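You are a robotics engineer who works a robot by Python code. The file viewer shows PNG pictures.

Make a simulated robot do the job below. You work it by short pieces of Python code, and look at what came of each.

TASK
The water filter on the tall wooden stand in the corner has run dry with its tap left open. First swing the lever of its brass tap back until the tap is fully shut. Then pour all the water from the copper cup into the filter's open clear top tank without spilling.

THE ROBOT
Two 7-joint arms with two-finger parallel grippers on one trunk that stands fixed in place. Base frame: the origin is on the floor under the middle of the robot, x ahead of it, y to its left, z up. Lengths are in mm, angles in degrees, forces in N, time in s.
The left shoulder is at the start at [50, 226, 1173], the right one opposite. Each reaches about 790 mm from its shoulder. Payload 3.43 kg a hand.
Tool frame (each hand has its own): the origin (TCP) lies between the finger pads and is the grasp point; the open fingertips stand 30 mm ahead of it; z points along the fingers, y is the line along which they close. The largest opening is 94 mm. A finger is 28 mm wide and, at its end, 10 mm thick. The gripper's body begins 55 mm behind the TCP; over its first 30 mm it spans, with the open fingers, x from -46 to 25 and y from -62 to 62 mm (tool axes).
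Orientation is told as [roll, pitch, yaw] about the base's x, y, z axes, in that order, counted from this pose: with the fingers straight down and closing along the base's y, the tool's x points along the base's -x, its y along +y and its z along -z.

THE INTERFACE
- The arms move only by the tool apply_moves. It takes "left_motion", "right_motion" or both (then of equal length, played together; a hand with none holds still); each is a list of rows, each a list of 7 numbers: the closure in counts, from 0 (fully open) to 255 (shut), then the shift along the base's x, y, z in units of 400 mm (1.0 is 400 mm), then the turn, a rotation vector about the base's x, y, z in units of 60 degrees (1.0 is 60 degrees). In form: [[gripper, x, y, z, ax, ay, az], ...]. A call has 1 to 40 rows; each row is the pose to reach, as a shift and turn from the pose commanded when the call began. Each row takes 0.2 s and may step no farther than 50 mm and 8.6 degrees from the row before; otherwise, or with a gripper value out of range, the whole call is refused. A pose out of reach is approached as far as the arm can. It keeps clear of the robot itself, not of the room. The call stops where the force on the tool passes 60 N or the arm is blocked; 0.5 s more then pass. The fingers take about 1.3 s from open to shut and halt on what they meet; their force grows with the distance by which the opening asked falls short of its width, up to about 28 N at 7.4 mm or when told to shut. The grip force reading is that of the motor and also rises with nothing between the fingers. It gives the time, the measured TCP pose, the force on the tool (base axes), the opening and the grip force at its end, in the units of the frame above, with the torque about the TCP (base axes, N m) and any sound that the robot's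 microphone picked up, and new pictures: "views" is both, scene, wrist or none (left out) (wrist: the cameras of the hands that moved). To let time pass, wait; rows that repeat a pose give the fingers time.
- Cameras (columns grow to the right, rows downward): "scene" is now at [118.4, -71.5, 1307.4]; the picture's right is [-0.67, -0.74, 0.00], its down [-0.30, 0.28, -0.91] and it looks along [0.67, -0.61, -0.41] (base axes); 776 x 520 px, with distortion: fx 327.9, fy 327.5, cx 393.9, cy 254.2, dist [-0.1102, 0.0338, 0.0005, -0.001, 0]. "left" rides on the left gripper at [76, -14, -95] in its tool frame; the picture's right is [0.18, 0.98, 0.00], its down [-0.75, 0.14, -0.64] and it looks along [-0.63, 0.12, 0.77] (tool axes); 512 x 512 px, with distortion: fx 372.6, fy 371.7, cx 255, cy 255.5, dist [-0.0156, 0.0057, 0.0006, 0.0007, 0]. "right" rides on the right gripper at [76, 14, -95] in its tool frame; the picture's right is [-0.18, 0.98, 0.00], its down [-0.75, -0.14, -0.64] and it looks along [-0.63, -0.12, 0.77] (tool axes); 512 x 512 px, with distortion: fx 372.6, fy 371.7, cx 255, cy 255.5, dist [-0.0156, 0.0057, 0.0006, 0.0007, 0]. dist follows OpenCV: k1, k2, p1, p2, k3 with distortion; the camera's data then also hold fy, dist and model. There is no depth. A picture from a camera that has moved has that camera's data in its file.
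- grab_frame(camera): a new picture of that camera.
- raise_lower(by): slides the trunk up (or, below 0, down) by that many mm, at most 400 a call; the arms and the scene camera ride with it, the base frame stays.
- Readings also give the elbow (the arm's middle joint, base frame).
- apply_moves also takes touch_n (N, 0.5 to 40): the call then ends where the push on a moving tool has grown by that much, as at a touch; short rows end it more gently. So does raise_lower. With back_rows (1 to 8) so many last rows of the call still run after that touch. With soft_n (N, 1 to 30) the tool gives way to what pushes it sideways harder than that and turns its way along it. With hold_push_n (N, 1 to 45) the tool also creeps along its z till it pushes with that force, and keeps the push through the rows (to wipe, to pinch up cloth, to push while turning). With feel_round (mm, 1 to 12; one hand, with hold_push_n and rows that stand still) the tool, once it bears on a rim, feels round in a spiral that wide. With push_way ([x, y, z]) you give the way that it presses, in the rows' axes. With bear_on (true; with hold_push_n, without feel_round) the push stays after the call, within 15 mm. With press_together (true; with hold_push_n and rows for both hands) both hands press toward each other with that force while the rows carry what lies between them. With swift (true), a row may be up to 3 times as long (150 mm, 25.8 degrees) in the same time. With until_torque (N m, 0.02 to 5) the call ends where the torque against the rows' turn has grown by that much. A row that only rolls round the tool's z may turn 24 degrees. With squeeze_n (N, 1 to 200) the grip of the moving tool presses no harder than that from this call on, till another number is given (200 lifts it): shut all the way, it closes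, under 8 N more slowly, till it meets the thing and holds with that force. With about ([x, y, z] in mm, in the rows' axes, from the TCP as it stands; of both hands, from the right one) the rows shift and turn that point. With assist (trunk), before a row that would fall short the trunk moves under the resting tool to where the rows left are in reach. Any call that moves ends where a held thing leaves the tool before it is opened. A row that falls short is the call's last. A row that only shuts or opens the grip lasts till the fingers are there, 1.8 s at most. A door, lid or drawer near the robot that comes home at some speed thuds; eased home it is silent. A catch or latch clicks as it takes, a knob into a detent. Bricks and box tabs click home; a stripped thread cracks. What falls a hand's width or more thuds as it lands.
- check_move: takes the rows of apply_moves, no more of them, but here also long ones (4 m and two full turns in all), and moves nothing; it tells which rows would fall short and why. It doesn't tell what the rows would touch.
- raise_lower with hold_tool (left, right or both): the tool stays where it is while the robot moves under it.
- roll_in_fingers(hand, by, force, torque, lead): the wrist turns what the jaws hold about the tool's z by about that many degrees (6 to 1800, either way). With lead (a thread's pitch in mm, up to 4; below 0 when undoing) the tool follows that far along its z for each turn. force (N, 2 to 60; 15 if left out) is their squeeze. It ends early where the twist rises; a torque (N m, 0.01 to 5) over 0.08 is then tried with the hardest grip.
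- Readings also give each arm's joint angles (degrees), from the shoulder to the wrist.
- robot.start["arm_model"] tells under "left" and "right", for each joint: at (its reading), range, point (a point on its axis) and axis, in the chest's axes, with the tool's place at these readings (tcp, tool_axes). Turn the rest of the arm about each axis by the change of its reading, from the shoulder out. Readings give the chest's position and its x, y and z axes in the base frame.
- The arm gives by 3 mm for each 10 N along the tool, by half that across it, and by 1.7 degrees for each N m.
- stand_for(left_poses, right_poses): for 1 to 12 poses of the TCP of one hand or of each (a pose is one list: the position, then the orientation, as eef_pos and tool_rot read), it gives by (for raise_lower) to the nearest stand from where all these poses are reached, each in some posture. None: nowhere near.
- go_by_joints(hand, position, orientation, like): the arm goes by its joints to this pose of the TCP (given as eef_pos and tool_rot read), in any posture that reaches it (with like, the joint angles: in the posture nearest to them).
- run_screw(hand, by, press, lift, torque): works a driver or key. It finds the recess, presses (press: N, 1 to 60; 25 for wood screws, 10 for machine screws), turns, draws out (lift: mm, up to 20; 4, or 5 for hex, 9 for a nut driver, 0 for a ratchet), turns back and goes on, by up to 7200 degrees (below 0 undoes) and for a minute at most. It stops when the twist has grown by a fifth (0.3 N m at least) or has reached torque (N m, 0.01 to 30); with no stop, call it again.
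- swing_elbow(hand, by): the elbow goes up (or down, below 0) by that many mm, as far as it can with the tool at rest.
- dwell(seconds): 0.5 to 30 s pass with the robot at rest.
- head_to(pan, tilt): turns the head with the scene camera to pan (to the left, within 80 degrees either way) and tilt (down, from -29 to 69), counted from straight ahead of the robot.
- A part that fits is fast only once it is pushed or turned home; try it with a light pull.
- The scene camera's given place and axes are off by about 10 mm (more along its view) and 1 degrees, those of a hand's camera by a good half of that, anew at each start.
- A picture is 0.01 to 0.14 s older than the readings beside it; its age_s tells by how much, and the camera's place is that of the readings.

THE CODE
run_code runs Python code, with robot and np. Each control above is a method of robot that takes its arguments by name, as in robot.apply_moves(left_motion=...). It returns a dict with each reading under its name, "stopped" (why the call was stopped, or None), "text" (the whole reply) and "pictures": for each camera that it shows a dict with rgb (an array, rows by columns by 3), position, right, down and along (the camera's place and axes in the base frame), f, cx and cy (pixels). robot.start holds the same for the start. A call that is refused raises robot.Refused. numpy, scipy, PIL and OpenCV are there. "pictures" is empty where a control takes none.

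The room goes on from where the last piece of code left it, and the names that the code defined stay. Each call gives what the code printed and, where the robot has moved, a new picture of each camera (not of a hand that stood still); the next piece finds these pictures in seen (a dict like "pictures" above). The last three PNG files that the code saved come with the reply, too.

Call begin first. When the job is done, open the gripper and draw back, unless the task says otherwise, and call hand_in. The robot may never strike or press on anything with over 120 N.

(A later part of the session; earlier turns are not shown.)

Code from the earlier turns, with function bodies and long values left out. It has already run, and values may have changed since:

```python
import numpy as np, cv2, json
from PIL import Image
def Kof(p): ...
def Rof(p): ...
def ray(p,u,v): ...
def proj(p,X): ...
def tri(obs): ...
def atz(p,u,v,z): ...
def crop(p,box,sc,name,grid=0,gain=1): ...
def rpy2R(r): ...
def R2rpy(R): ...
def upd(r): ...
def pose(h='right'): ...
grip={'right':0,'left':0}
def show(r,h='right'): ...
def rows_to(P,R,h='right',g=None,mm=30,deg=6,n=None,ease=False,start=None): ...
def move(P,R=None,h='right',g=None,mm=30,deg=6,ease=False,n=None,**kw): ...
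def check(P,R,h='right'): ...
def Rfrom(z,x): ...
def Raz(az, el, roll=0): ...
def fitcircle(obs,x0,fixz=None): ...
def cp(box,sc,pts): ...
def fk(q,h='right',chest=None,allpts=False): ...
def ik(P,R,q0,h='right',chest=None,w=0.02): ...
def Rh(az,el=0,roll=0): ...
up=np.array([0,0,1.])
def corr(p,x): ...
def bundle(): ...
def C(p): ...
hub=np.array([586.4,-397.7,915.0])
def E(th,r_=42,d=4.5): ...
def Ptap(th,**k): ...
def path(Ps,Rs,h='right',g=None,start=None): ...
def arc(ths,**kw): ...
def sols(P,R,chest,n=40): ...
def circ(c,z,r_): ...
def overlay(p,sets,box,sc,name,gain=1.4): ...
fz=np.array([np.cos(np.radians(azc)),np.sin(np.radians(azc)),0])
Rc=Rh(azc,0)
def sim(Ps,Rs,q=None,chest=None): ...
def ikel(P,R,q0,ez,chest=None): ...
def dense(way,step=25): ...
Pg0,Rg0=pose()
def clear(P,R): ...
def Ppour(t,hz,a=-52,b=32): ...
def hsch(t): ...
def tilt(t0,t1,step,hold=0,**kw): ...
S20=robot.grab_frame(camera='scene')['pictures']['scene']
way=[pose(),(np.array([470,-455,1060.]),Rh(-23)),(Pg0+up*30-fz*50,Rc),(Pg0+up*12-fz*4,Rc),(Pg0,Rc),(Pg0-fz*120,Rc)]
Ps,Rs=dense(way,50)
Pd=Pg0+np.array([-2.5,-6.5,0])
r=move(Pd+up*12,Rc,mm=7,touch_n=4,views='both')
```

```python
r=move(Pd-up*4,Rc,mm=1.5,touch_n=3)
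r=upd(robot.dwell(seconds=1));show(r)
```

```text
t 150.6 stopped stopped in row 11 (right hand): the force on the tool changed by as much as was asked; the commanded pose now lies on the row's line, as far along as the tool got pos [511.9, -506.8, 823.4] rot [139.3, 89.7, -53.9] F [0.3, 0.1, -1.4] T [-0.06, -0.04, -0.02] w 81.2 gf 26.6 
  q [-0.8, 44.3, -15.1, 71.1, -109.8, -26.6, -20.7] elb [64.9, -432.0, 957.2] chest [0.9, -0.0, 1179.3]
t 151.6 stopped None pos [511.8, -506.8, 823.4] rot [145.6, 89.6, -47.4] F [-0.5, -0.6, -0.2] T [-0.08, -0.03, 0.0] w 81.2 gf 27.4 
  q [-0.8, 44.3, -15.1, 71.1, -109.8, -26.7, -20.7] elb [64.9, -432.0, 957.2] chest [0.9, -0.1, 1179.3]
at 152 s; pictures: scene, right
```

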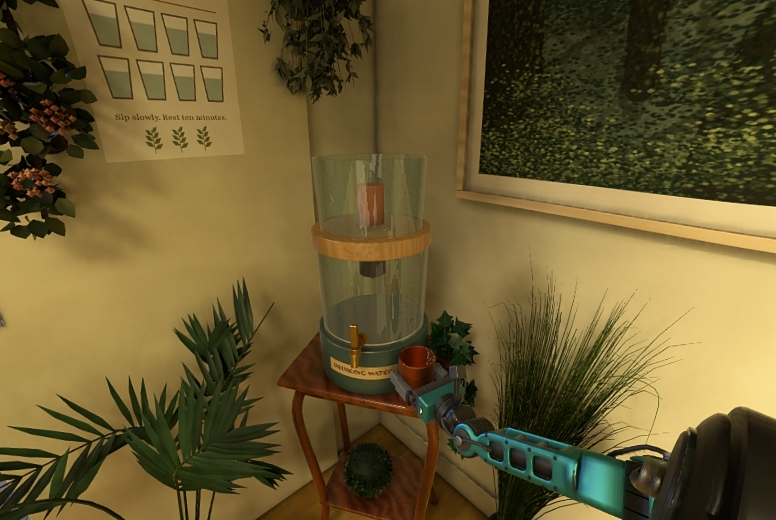

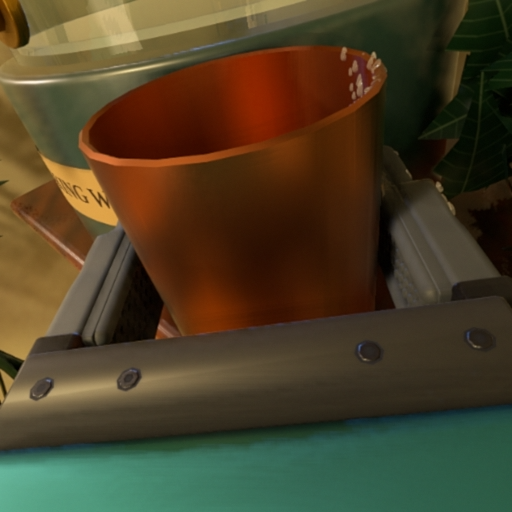

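```python
r=upd(robot.apply_moves(right_motion=[[g,0,0,0,0,0,0] for g in (60,45,35,25,12,0,0,0)]));grip['right']=0;show(r)
P,R=pose()
r=move(P-fz*110,Rc,mm=12,touch_n=4,views='wrist');R21=r['pictures']['right']
r=move([430,-470,1000],Rh(-13,10),mm=25)
r=move([465,-490,1000],Rh(-13,38),mm=20,views='both');R22=r['pictures']['right']
Image.fromarray(R21['rgb']).save('a.png')
```

```text
t 154.0 stopped None pos [511.5, -506.3, 821.8] rot [133.1, 89.6, -60.0] F [-0.1, 0.5, 0.3] T [0.02, -0.01, 0.03] w 93.9 gf 0.1 
  q [-0.6, 44.3, -15.4, 70.7, -110.0, -26.9, -20.4] elb [69.1, -434.6, 958.6] chest [0.9, -0.1, 1179.3]
t 158.8 stopped None pos [402.8, -482.4, 822.7] rot [-104.6, 89.9, 62.1] F [-0.3, 0.4, 0.4] T [0.0, 0.03, 0.0] w 93.9 gf 0.1 
  q [-27.3, 46.1, -4.4, 90.7, -104.1, -34.2, -27.0] elb [-27.3, -440.9, 981.8] chest [0.9, -0.1, 1179.3]
t 160.8 stopped None pos [431.1, -470.1, 1000.4] rot [-1.9, 80.0, 165.6] F [0.7, 0.2, -0.7] T [-0.01, 0.03, -0.02] w 93.9 gf 0.0 
  q [-54.5, 68.0, 32.4, 123.3, -25.0, -32.4, -82.3] elb [-23.9, -512.8, 1105.1] chest [0.9, -0.0, 1179.4]
t 162.3 stopped None pos [465.5, -490.3, 1000.5] rot [0.5, 52.0, 167.4] F [-0.2, -0.8, 0.9] T [0.02, 0.01, 0.01] w 93.9 gf 0.0 
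  q [-60.5, 83.0, 51.3, 113.8, 44.8, -42.1, -129.3] elb [36.6, -528.4, 1156.4] chest [-1.2, -0.7, 1177.4]
at 162 s; pictures: scene, right, a.png
```

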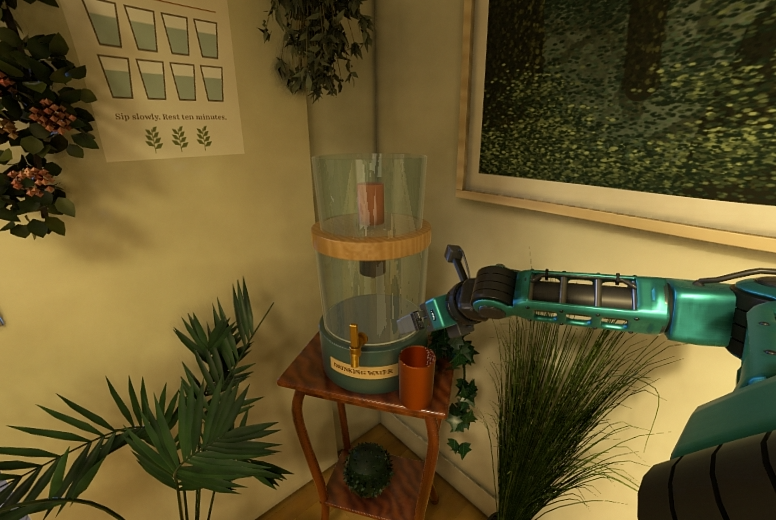

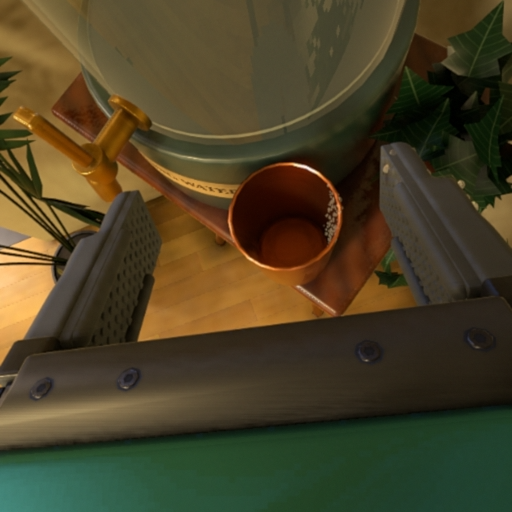

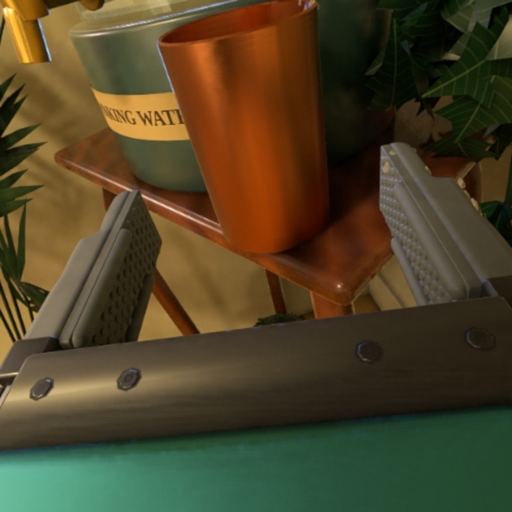

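```python
overlay(C(R22),[np.array([hub+up*k for k in np.linspace(-40,53.5,25)])],(0,70,180,230),5,'a.png',1.2)
r=move([400,-450,1000],Rh(-15,22),mm=20)
r=upd(robot.dwell(seconds=3))
r=upd(robot.head_to(pan=-42,tilt=38));S23=r['pictures']['scene']
crop(S23,(250,110,490,470),3.2,'b.png',0,1.4)
```

```text
t 163.5 stopped None pos [401.1, -448.9, 999.4] rot [-1.0, 67.7, 163.7] F [0.8, -0.1, 0.0] T [0.0, 0.01, -0.02] w 93.9 gf 0.0 
  q [-48.2, 58.4, 36.6, 133.3, 11.5, -43.4, -120.3] elb [-51.3, -490.6, 1065.2] chest [-0.5, -0.7, 1177.0]
at 168 s; pictures: scene, right, a.png, b.png
```

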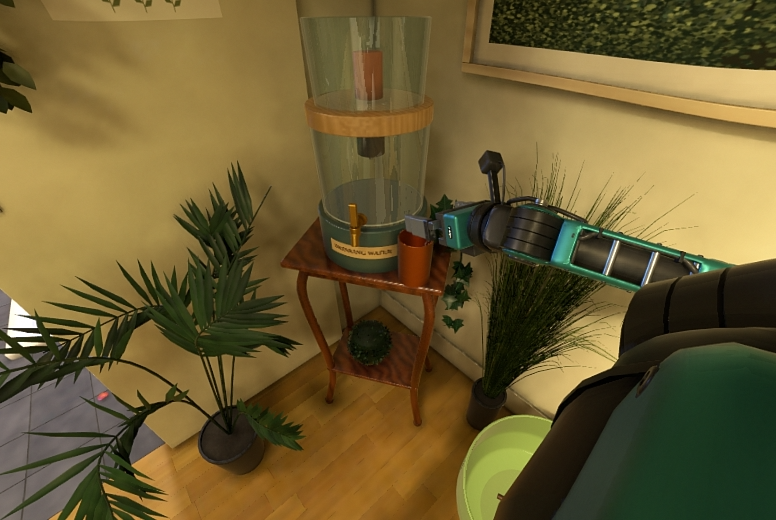

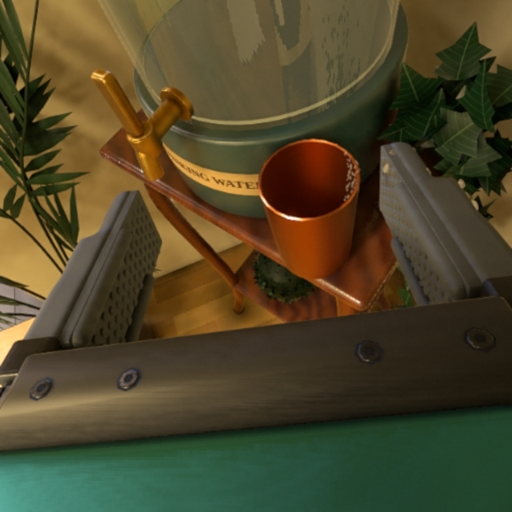

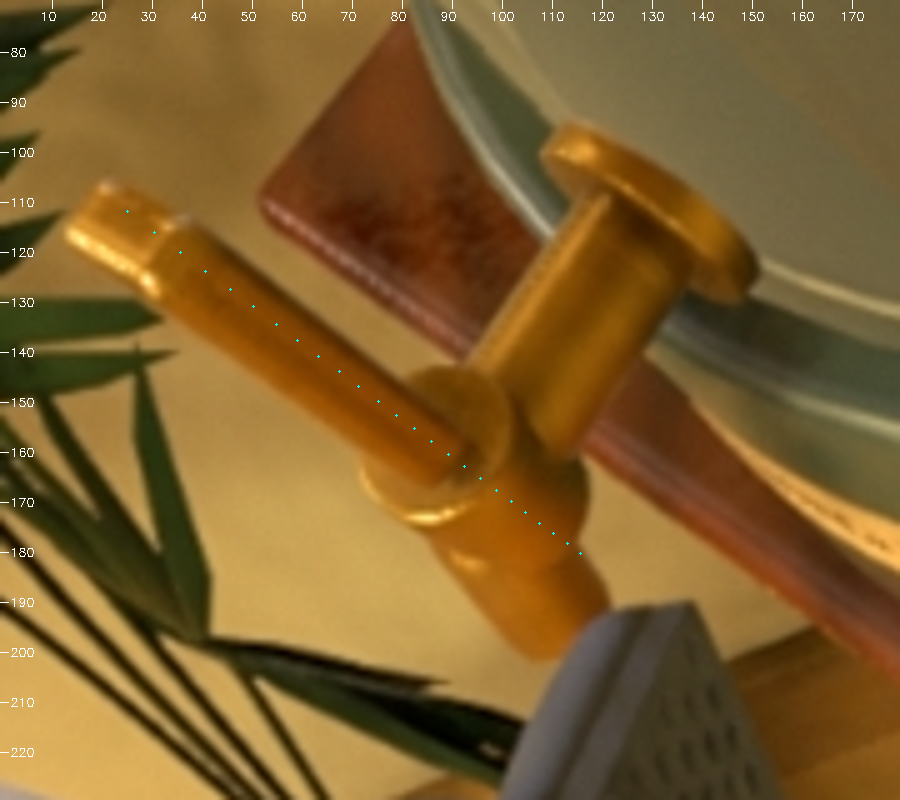

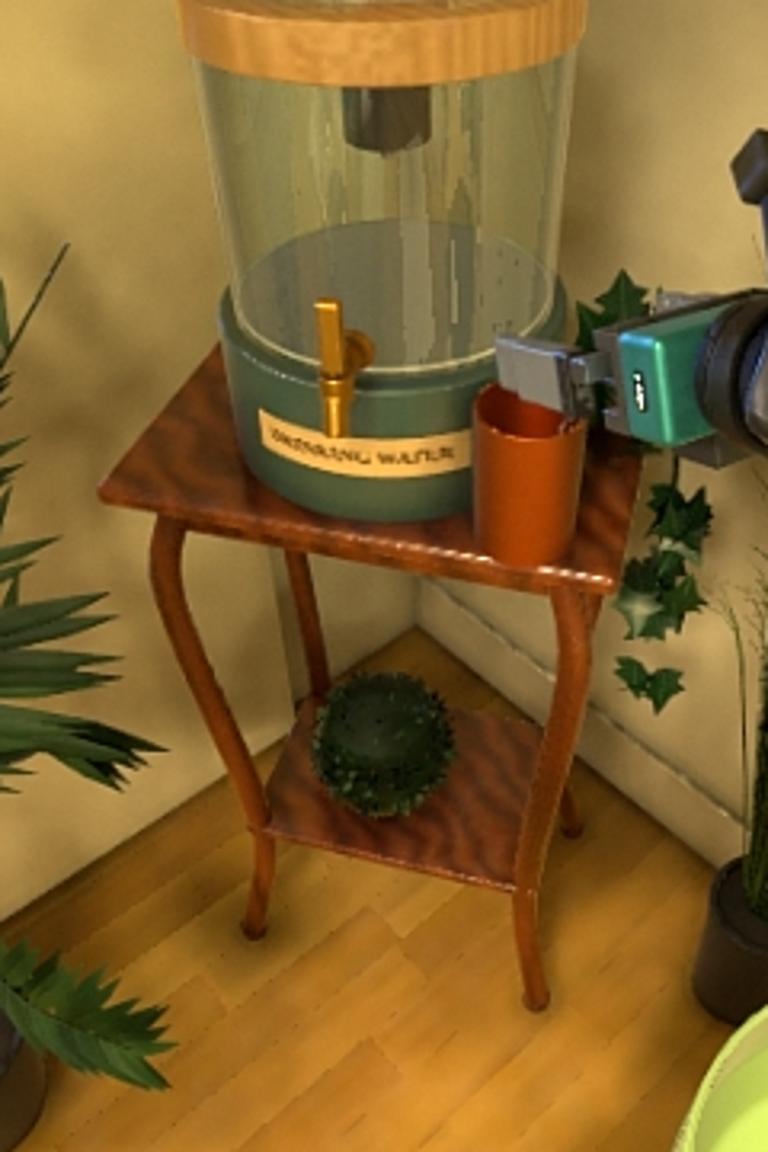

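Request:
hand_in()

```text
Handed in.
```

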